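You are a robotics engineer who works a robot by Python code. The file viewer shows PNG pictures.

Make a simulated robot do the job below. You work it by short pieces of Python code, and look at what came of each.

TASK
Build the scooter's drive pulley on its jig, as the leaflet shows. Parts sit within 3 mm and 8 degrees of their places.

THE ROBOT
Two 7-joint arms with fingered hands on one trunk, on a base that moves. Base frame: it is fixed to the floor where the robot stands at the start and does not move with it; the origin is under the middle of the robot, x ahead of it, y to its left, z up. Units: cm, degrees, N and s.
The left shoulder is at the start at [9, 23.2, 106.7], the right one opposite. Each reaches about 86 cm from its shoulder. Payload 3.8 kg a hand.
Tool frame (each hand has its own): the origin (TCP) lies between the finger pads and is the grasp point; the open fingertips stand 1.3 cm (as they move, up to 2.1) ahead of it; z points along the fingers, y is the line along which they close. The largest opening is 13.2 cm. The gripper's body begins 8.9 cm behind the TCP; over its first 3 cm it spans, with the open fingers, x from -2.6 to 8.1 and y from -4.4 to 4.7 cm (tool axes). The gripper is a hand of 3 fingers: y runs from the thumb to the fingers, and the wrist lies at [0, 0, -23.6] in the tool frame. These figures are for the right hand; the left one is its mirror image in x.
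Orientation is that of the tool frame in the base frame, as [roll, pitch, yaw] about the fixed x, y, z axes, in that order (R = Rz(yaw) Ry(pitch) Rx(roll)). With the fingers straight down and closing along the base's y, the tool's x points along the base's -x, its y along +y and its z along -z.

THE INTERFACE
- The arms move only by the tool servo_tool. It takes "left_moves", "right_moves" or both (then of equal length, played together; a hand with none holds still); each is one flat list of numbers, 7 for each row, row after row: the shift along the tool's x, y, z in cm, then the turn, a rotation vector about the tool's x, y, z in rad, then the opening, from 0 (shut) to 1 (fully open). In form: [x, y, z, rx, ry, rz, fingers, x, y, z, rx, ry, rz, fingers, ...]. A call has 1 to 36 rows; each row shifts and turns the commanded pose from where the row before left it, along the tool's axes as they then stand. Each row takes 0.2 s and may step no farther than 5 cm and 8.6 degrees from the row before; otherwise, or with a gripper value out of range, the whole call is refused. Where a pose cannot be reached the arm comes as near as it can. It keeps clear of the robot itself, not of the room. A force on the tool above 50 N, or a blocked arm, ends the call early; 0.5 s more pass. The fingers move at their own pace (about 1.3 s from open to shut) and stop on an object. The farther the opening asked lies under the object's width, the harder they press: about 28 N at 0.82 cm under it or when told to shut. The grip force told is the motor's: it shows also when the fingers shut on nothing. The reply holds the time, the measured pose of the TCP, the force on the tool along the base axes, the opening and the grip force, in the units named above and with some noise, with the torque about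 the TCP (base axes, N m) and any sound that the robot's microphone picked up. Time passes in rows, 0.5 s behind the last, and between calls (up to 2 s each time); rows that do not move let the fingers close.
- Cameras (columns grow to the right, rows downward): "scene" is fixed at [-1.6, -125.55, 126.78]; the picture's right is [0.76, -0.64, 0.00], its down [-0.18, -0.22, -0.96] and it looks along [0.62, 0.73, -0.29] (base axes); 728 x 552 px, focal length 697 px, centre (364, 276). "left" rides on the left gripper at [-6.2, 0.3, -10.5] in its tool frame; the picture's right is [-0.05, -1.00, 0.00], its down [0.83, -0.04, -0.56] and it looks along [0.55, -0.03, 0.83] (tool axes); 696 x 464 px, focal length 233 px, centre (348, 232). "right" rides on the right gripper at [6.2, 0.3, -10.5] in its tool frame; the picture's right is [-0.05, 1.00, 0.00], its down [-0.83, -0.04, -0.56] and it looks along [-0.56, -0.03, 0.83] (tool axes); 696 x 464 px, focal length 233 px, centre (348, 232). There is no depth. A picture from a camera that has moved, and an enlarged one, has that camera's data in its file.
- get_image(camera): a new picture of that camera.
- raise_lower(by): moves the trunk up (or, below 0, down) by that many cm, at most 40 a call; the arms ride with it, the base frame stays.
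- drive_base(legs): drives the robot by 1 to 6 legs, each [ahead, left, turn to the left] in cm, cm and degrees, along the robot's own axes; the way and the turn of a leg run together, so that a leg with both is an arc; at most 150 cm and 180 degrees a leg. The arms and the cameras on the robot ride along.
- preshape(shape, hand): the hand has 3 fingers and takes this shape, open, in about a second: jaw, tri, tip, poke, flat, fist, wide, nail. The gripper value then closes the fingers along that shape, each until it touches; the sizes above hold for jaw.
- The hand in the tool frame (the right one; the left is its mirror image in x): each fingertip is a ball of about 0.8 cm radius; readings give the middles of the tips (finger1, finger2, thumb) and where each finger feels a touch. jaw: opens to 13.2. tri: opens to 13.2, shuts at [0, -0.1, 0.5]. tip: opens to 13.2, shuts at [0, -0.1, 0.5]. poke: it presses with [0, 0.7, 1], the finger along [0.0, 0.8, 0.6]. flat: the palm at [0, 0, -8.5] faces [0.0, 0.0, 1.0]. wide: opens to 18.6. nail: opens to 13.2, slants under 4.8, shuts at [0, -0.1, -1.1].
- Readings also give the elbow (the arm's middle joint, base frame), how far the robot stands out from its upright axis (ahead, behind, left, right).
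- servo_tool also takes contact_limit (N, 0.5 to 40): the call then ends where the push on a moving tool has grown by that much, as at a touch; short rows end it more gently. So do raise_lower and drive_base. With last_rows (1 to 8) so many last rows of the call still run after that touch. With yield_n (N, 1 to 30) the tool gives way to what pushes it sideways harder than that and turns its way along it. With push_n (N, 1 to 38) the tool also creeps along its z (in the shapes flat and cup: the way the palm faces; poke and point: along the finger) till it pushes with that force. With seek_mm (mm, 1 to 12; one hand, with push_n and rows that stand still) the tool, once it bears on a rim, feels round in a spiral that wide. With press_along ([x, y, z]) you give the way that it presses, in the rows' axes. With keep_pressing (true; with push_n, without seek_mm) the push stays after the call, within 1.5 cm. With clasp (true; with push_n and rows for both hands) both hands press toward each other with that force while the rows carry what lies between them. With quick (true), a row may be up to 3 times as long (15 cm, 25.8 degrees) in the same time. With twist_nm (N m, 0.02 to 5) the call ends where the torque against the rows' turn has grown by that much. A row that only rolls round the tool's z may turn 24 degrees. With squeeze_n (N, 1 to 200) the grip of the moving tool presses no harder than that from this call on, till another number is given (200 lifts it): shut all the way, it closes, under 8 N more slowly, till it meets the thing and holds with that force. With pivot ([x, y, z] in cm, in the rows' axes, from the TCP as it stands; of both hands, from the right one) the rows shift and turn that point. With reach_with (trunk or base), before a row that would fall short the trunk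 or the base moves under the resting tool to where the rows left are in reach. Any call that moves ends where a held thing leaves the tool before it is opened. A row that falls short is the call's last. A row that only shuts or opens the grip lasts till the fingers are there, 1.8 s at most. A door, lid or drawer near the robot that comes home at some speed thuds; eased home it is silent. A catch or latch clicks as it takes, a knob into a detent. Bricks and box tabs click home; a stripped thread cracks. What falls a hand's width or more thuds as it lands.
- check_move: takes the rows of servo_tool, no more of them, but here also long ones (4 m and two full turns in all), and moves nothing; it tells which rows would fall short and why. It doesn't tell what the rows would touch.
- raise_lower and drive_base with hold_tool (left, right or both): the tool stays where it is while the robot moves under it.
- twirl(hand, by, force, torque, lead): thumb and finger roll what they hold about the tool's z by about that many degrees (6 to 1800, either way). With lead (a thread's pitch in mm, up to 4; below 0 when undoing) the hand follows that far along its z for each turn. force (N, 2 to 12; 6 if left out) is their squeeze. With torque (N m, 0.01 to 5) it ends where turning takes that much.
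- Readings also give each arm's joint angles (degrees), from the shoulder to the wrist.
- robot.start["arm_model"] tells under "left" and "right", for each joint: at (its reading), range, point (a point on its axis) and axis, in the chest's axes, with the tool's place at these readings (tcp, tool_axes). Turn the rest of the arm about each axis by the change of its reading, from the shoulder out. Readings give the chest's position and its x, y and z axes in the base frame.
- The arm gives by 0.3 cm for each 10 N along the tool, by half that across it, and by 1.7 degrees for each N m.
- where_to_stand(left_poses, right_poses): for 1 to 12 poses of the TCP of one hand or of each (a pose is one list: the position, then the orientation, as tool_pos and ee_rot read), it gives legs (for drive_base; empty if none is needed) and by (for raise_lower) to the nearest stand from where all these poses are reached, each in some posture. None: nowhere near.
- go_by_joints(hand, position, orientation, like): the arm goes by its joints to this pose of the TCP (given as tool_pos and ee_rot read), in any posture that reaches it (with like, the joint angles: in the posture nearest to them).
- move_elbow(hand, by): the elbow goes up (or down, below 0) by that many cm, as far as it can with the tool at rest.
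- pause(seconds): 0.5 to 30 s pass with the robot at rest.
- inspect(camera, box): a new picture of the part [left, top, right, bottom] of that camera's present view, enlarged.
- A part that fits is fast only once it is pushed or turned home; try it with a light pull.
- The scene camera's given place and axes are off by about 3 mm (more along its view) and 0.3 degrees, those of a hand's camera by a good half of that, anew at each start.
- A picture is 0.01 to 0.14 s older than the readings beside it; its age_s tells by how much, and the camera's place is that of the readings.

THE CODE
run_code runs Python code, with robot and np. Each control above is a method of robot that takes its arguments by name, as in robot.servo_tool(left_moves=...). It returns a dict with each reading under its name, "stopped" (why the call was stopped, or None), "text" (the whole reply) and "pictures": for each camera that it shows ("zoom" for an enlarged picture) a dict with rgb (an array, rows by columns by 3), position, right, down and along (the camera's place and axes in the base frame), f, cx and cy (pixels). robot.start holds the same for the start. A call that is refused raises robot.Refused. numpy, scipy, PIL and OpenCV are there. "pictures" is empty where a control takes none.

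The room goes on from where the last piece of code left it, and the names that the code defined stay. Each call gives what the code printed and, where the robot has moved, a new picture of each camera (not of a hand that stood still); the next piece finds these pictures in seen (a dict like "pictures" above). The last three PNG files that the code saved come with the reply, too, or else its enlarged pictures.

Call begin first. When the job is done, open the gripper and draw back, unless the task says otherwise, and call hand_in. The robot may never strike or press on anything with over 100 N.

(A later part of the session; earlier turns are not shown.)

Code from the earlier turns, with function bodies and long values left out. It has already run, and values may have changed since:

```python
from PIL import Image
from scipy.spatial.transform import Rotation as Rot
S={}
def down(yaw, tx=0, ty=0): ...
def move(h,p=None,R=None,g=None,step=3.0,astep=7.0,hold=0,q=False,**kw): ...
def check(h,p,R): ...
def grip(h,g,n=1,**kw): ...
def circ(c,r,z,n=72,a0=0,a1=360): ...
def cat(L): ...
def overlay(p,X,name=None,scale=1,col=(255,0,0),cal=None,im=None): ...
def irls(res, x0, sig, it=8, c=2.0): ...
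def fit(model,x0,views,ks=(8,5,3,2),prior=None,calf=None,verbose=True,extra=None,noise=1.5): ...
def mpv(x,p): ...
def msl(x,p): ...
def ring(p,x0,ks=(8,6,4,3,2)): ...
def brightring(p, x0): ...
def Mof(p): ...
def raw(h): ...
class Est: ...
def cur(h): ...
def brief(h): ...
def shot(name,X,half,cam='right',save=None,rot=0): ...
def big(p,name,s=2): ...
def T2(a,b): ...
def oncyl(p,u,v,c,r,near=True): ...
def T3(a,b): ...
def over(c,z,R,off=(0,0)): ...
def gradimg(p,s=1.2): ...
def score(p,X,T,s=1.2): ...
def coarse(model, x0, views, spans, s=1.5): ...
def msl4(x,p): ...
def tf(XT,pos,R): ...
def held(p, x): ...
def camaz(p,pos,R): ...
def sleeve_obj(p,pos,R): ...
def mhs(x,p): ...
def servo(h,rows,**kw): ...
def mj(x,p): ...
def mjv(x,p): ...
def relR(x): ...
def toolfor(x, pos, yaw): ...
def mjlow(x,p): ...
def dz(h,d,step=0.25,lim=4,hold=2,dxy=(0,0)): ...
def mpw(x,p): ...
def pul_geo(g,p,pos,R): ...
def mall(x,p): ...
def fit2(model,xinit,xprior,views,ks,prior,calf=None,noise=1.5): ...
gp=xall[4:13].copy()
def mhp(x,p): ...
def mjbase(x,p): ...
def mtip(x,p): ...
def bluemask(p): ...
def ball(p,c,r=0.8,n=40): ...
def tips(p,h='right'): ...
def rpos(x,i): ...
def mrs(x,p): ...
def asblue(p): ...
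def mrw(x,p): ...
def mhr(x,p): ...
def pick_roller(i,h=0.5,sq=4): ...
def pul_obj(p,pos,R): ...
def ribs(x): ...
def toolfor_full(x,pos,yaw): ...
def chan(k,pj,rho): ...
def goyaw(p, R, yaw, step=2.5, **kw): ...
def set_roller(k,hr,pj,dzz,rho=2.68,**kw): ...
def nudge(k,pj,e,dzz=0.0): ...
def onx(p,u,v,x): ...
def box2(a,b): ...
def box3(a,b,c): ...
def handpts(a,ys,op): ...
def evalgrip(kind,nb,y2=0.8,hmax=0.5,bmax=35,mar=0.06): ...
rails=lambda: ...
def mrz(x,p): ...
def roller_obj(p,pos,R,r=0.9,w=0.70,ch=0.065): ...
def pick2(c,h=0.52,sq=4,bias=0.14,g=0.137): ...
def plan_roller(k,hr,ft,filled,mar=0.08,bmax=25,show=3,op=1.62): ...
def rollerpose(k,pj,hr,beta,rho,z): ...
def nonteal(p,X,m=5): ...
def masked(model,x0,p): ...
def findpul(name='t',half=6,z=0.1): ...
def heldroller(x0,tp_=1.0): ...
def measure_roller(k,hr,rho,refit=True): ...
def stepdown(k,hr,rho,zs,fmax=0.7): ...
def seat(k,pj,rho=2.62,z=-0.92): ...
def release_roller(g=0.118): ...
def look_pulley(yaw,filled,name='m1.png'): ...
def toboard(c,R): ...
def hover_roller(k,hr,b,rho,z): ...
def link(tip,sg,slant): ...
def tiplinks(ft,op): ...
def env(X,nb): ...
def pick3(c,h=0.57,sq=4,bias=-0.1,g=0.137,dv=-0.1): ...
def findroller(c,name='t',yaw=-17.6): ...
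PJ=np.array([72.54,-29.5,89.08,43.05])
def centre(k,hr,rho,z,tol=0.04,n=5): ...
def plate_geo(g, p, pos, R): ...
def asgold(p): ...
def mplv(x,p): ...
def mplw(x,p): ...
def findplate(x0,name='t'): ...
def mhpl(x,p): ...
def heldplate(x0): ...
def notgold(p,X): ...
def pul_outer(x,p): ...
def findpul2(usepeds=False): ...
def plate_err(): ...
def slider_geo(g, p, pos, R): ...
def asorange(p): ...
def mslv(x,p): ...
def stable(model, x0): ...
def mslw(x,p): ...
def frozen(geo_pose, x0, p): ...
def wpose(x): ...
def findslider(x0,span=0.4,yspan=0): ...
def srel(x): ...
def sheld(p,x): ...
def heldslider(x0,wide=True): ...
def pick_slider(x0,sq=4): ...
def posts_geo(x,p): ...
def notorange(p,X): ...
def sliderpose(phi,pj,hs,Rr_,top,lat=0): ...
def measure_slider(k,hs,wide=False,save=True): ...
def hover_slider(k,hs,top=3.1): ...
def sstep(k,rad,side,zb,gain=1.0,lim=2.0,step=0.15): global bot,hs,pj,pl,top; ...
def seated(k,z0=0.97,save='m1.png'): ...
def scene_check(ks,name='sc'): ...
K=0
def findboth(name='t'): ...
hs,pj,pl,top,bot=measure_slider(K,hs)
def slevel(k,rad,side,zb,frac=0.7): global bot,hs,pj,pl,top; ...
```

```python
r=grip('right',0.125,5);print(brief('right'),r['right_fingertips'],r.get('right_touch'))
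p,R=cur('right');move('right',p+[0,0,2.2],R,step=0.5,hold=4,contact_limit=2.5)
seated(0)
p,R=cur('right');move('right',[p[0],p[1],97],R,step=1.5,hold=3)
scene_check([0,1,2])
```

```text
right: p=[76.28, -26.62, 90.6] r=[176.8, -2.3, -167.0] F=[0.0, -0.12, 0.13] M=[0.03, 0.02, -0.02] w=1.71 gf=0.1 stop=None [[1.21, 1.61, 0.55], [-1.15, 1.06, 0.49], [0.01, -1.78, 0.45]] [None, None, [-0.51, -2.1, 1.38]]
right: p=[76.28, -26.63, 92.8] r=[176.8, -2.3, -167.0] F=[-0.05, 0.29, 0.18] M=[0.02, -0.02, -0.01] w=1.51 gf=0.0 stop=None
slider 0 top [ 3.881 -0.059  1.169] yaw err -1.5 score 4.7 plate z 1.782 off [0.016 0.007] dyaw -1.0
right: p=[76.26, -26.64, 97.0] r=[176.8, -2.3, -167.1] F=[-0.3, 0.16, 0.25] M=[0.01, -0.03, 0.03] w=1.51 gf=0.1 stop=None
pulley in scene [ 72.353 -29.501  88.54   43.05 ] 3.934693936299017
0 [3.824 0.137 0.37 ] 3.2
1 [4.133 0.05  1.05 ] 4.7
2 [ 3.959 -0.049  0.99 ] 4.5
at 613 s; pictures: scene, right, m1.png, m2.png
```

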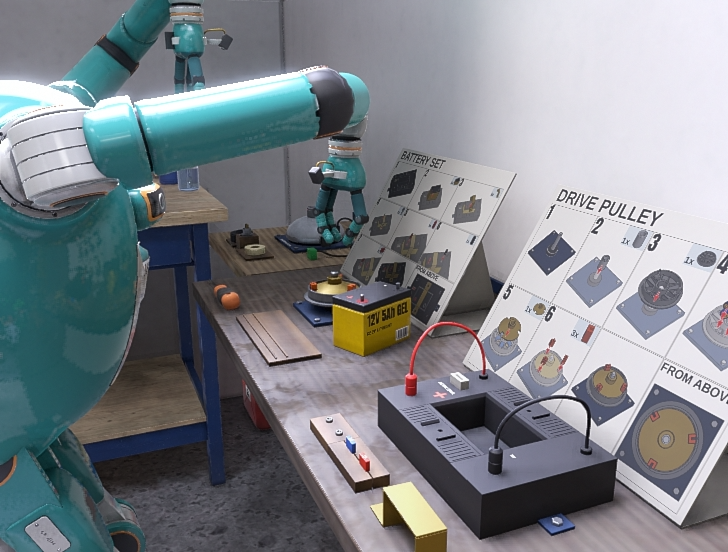

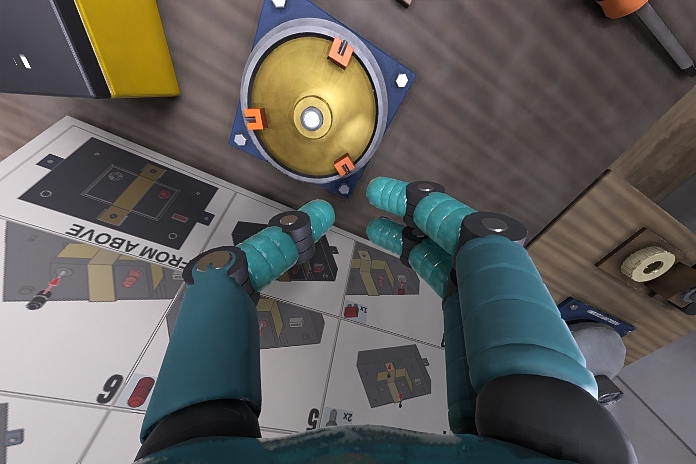

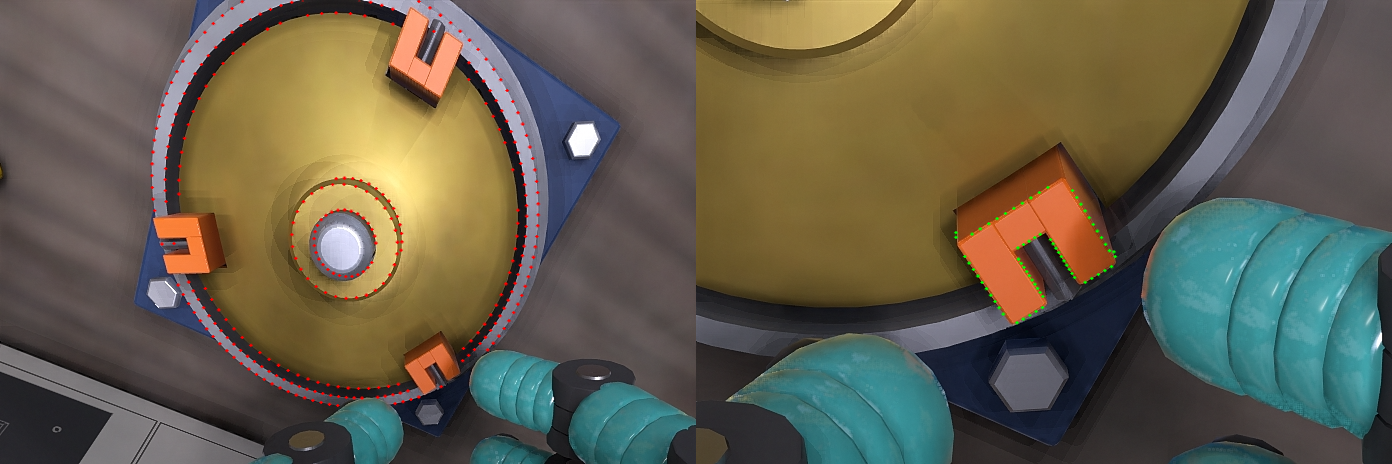

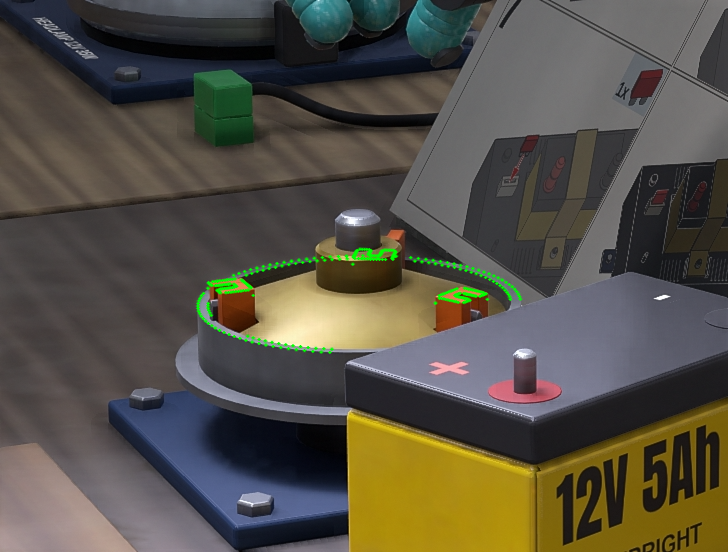

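```python
views=[]
for k in (0,1,2):
    phi=43+120*k;Rc=Rot.from_euler('z',phi,degrees=True);t=PJ[:3]+Rc.apply([4.3,-0.5,0]);t[2]=97;yaw=193+120*k
    if k: 
        p0,_=cur('right');move('right',(p0+t)/2,down(yaw-60),step=2.5,q=True)
    move('right',t,down(yaw),step=2.5,q=True);move('right',np.r_[t[:2],94],down(yaw),step=1.5,hold=4,contact_limit=3)
    v=dict(all=shot('t',PJ[:3]+[0,0,-0.3],6.6))
    for j in range(3): v[j]=shot('t',PJ[:3]+Rot.from_euler('z',42+120*j,degrees=True).apply([4,0,0.5]),1.6)
    views.append(v);move('right',t,down(yaw),step=2,q=True)
Image.fromarray(np.vstack([np.hstack([v[j]['rgb'][60:404,150:546] for j in range(3)]) for v in views])).save('m1.png')
Image.fromarray(np.hstack([v['all']['rgb'][:,100:600] for v in views])).save('m2.png')
```

```text
right: p=[76.04, -26.91, 93.99] r=[180.0, -0.0, -167.0] F=[0.19, -0.13, -0.11] M=[0.0, 0.0, 0.01] w=1.51 gf=0.0 stop=None
right: p=[68.58, -27.76, 93.99] r=[180.0, -0.0, -47.0] F=[0.19, 0.0, -0.3] M=[-0.05, -0.03, -0.01] w=1.51 gf=0.1 stop=None
right: p=[73.02, -33.85, 93.98] r=[180.0, 0.0, 73.0] F=[-0.11, -0.06, -0.1] M=[-0.04, 0.03, -0.02] w=1.51 gf=0.1 stop=None
at 631 s; pictures: scene, right, m1.png, m2.png
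```

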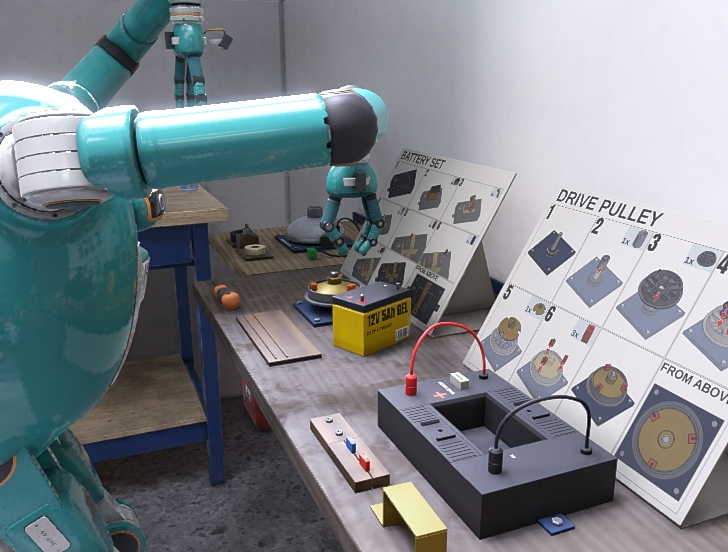

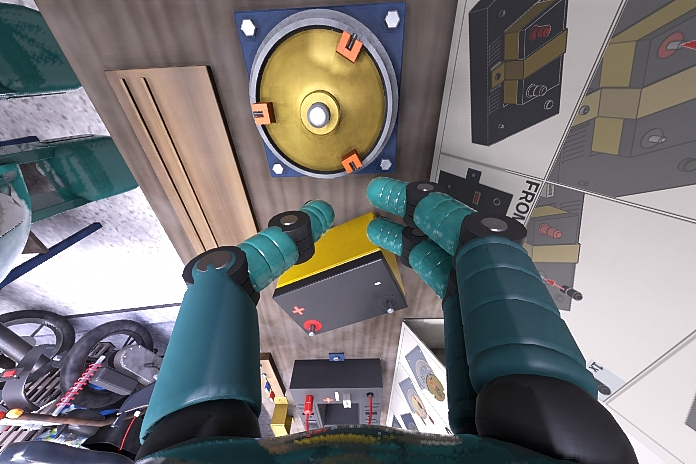

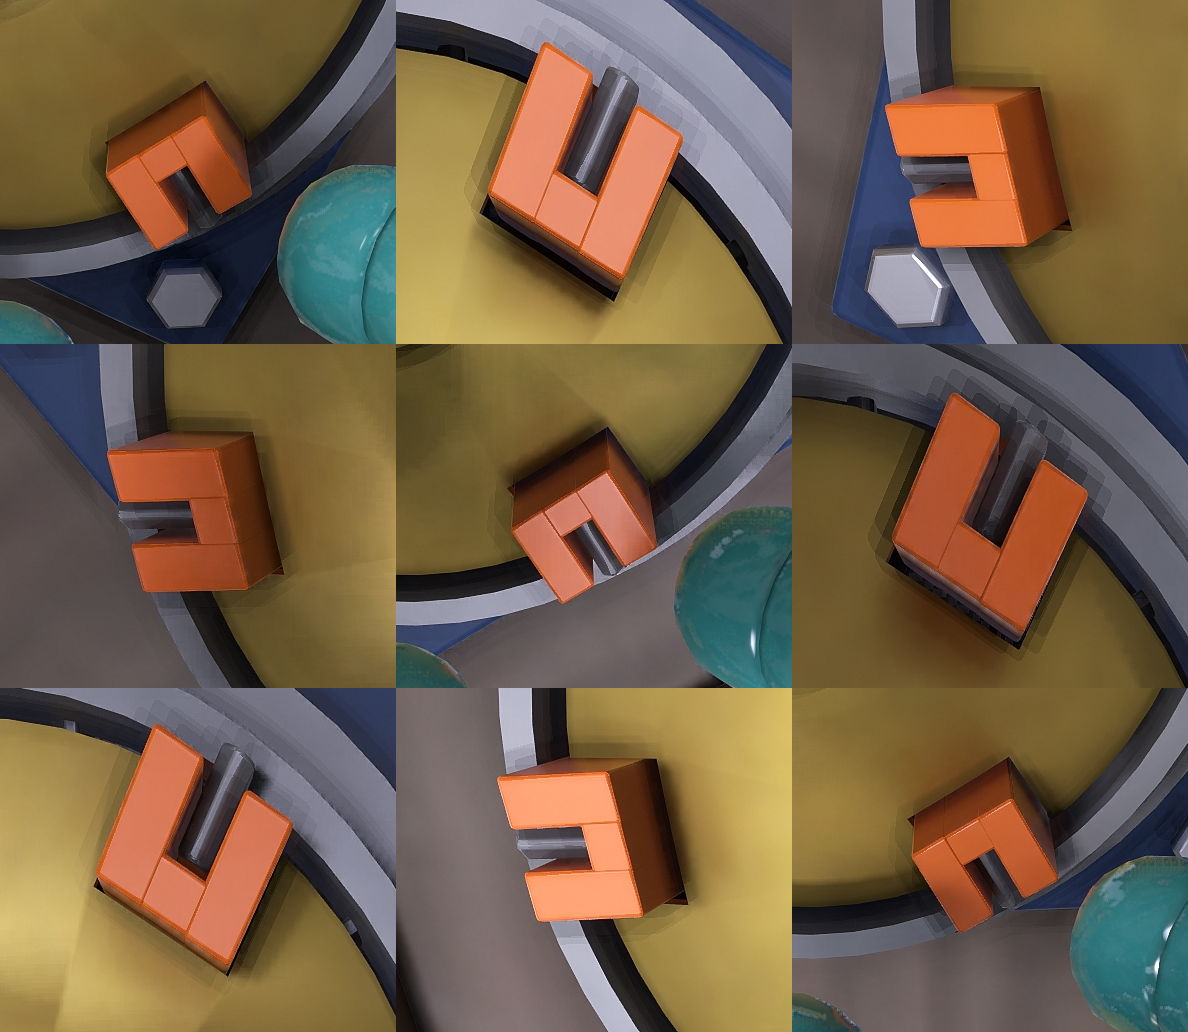

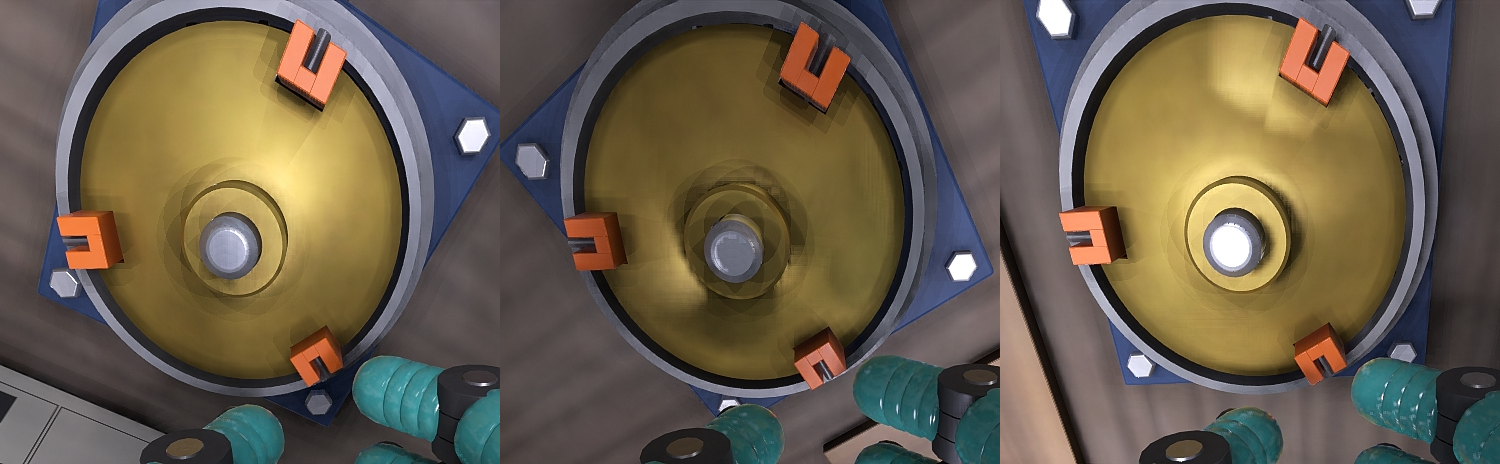

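```python
def wallm(x,q): return cat([circ(x,gp[3],x[2],120),circ(x,gp[4],x[2],120)])
offs=[]
for v in views:
    p=v['all'];x0=np.r_[PJ[:3],42.]
    def mk(model,x0):
        X=model(x0,p)[0];keep=nonteal(p,X)&notorange(p,X);return lambda x,q:tuple(a[keep] for a in model(x,q))
    x,sc=coarse(mk(wallm,x0),x0,[p],{0:(.3,.04),1:(.3,.04),2:(.15,.075)});x=fit(mk(wallm,x),x,[p],ks=(4,3,2),prior=[.2,.2,.1,.01],verbose=False)
    q=asgold(p);y0=np.r_[x[:2],x[2]+1.77,282]
    y,sc=coarse(mk(mplw,y0),y0,[q],{0:(.12,.04),1:(.12,.04),2:(.2,.05)});y=fit(mk(mplw,y),y,[q],ks=(3,2,2),prior=[.1,.1,.1,.5],verbose=False)
    print(x,'plate',np.round(y[:3]-x[:3],3));offs.append(x[:3])
def p6(x,o): return x[:3]+o,Rot.from_euler('z',x[3],degrees=True)*Rot.from_euler('xy',x[4:6],degrees=True)
ims=[]
for j in range(3):
    phi=42+120*j;Rc=Rot.from_euler('z',phi,degrees=True);x0=np.r_[Rc.apply([3.98,0,0.97]),phi+180,0,0]
    qs=[]
    for v,o in zip(views,offs):
        q=asorange(v[j]);q['o']=o;qs.append(q)
    def mkm(x0):
        fs={}
        for q,v in zip(qs,views):
            f=frozen(lambda x,o=q['o']:p6(x,o),x0,v[j]);kp=f(x0,q)[0][:,2]>q['o'][2]+x0[2]-0.6;fs[id(q)]=(f,kp)
        return lambda x,q:tuple(b[fs[id(q)][1]] for b in fs[id(q)][0](x,q))
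    x,sc=coarse(mkm(x0),x0,qs,{0:(.24,.04),1:(.24,.04),2:(.4,.08)},s=2)
    m=mkm(x);x=fit(m,x,qs,ks=(6,4,3,2),prior=[.2,.2,.3,4,5,5])
    print(j,'top',np.round(Rc.inv().apply(x[:3]),3),'yaw',round(x[3]-180-phi,1),'tilt',np.round(x[4:],1))
    ims.append(np.vstack([overlay(v[j],m(x,q)[0],col=(0,255,0))[60:404,150:546] for v,q in zip(views,qs)]))
Image.fromarray(np.hstack(ims)).save('m1.png')
```

```text
[ 72.554 -29.646  89.101  42.   ] plate [0.008 0.014 1.782]
[ 72.564 -29.458  89.065  42.   ] plate [0.011 0.018 1.779]
[ 72.54  -29.399  89.019  42.   ] plate [0.007 0.003 1.78 ]
n 200 med 0.56 in1px 0.71
0 top [ 3.963 -0.029  0.942] yaw -1.2 tilt [0.5 1. ]
n 206 med 0.55 in1px 0.79
1 top [ 4.02  -0.064  0.988] yaw 0.4 tilt [-0.  -1.4]
n 191 med 0.51 in1px 0.75
2 top [ 3.987 -0.029  1.01 ] yaw -1.7 tilt [-0.3  0.8]
at 631 s; pictures: m1.png
```

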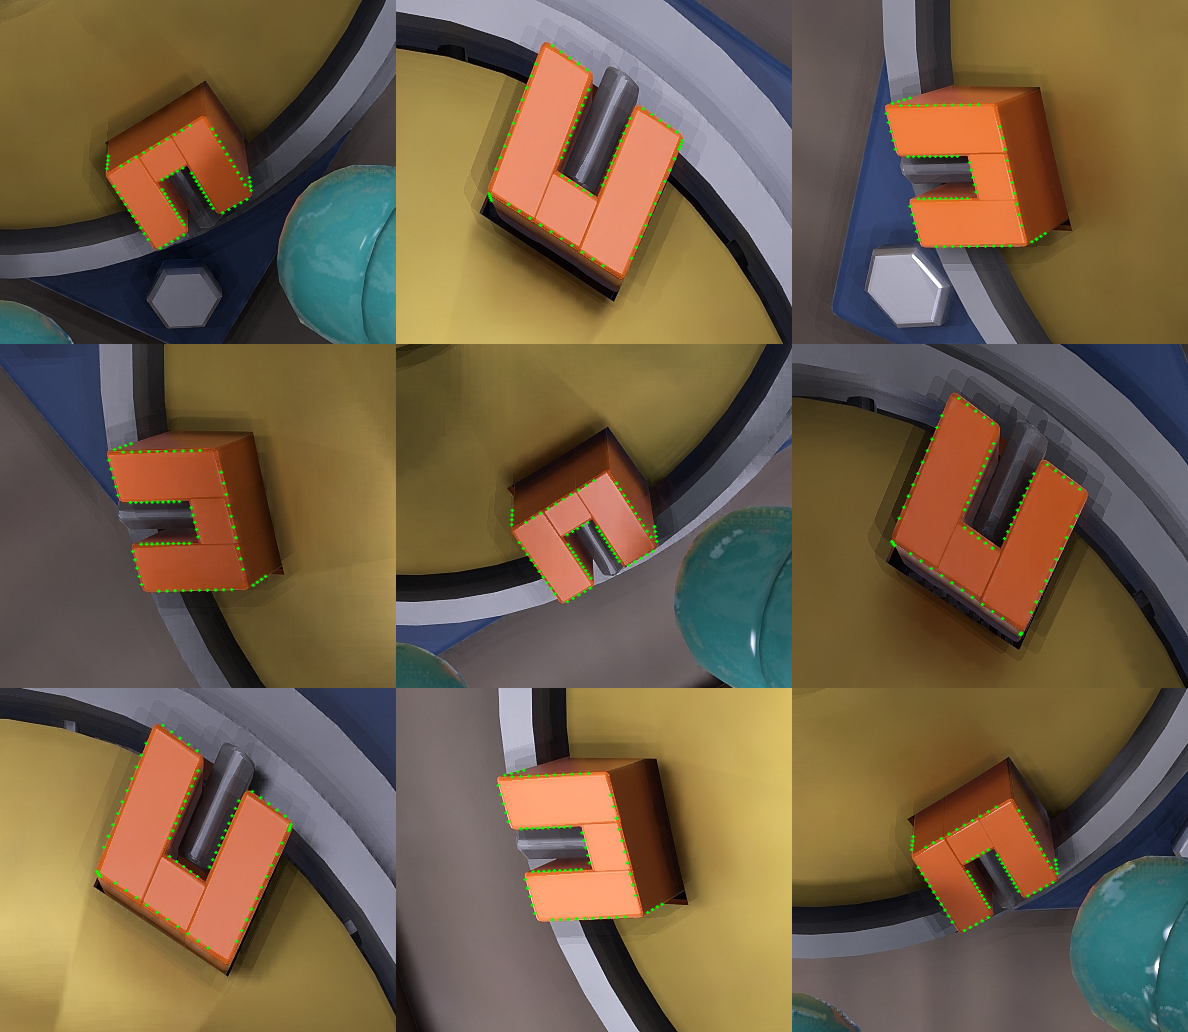

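```python
p,R=cur('right');move('right',[70,-33,106],down(400),step=2.5,hold=2)
top_view=shot('t',PJ[:3],9)
t=np.array([52,-38,112.]);print(check('right',t,down(380)))
move('right',t,down(380),step=2.5,hold=1)
grip('right',1.0,3);print(brief('right'))
robot.pause(seconds=3)
a=robot.inspect(camera='scene',box=[470,190,728,520])['pictures']['zoom']['rgb']
b=robot.inspect(camera='scene',box=[270,250,390,340])['pictures']['zoom']['rgb']
Image.fromarray(a).save('m1.png');Image.fromarray(b).save('m2.png');Image.fromarray(top_view['rgb']).save('m3.png')
```

```text
right: p=[70.0, -33.03, 105.98] r=[-180.0, -0.0, 40.1] F=[-0.34, -0.1, 0.0] M=[0.0, -0.01, 0.02] w=1.51 gf=0.1 stop=None
every row is in reach
right fingertips at the last pose, as now bent (base frame): [[53.7, -39.0, 111.5], [51.4, -39.9, 111.6], [51.4, -36.2, 111.6]]
right: p=[51.91, -38.02, 111.97] r=[180.0, -0.0, 20.0] F=[0.4, 0.0, -0.4] M=[0.01, 0.01, 0.04] w=1.51 gf=0.1 stop=None
right: p=[51.91, -38.02, 111.97] r=[180.0, -0.0, 20.0] F=[0.02, 0.13, 0.06] M=[0.0, 0.01, 0.02] w=13.15 gf=0.2 stop=None
at 640 s; pictures: scene, right, m1.png, m2.png, m3.png
```

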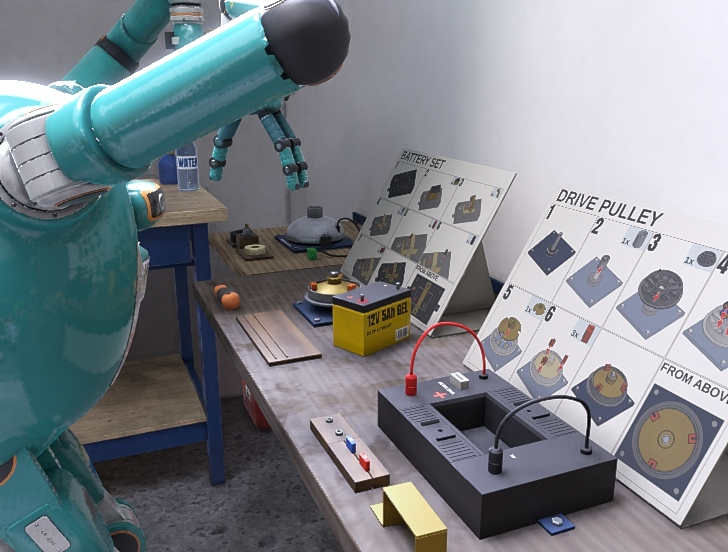

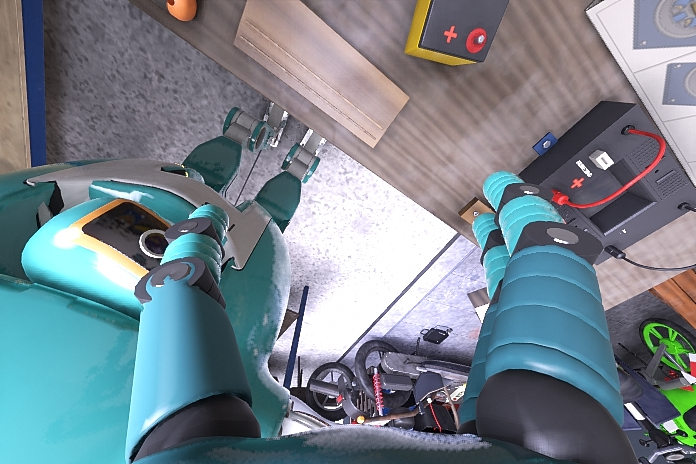

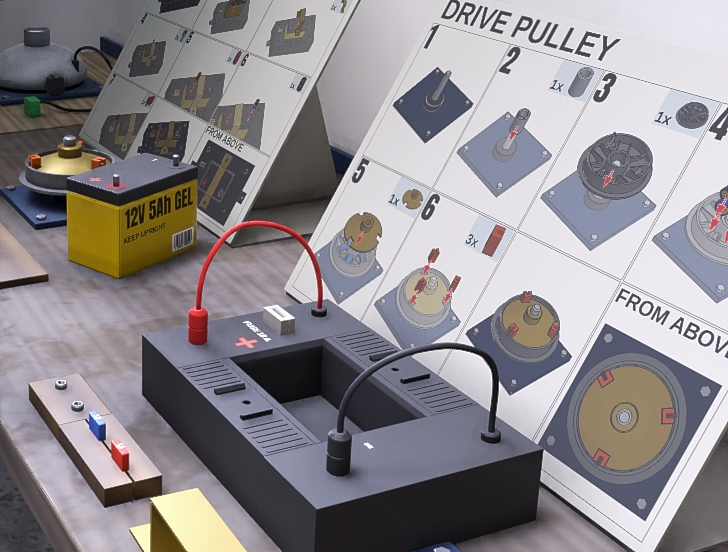

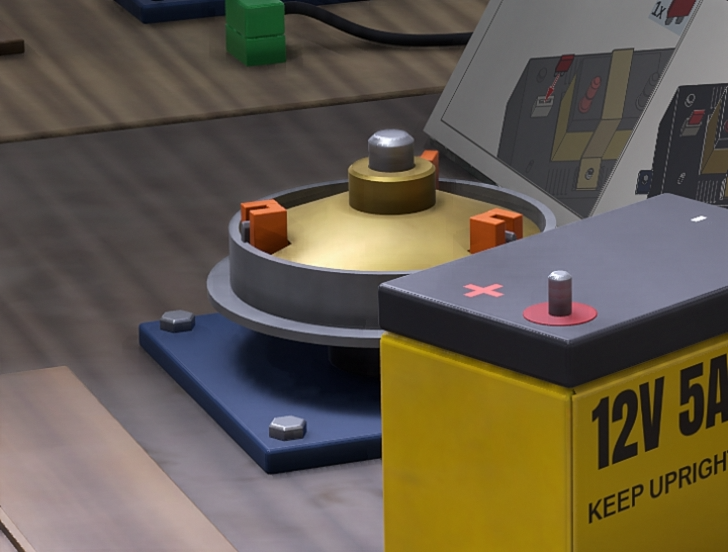

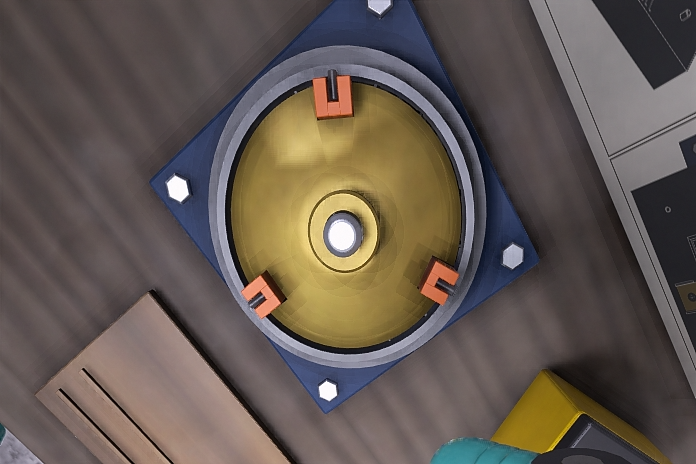

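```python
p=top_view
def bp(uv,z):
    d=np.array(p['along'])+np.array(p['right'])*(uv[0]-p['cx'])/p['f']+np.array(p['down'])*(uv[1]-p['cy'])/p['f'];o=np.array(p['position']);return o+d*(z-o[2])/d[2]
B=np.array([bp(u,85.3) for u in [(378,3),(513,256),(327,390),(177,187)]]);c=B.mean(0)
print('bolt angles',np.round(np.degrees(np.arctan2(B[:,1]-c[1],B[:,0]-c[0])),1),c)
Sx=np.array([bp(u,90.05) for u in [(333,95),(441,283),(262,295)]]);c2=Sx.mean(0)
print('slider angles',np.round(np.degrees(np.arctan2(Sx[:,1]-c2[1],Sx[:,0]-c2[0])),1),c2)
print(brief('left'),brief('right'))
```

```text
bolt angles [  27.2  -62.5 -153.   116.7] [ 72.664 -29.484  85.3  ]
slider angles [ 41.7 -78.6 160.6] [ 72.749 -29.488  90.05 ]
left: p=[62.07, 0.16, 120.01] r=[179.9, 0.0, 165.0] F=[0.18, -0.04, 0.11] M=[0.02, -0.03, -0.01] w=13.21 gf=0.1 stop=None right: p=[51.91, -38.02, 111.97] r=[180.0, -0.0, 20.0] F=[0.02, 0.13, 0.06] M=[0.0, 0.01, 0.02] w=13.15 gf=0.2 stop=None
at 640 s; pictures: none, as the robot has not moved
```

Request:
hand_in()

```text
Handed in.
```

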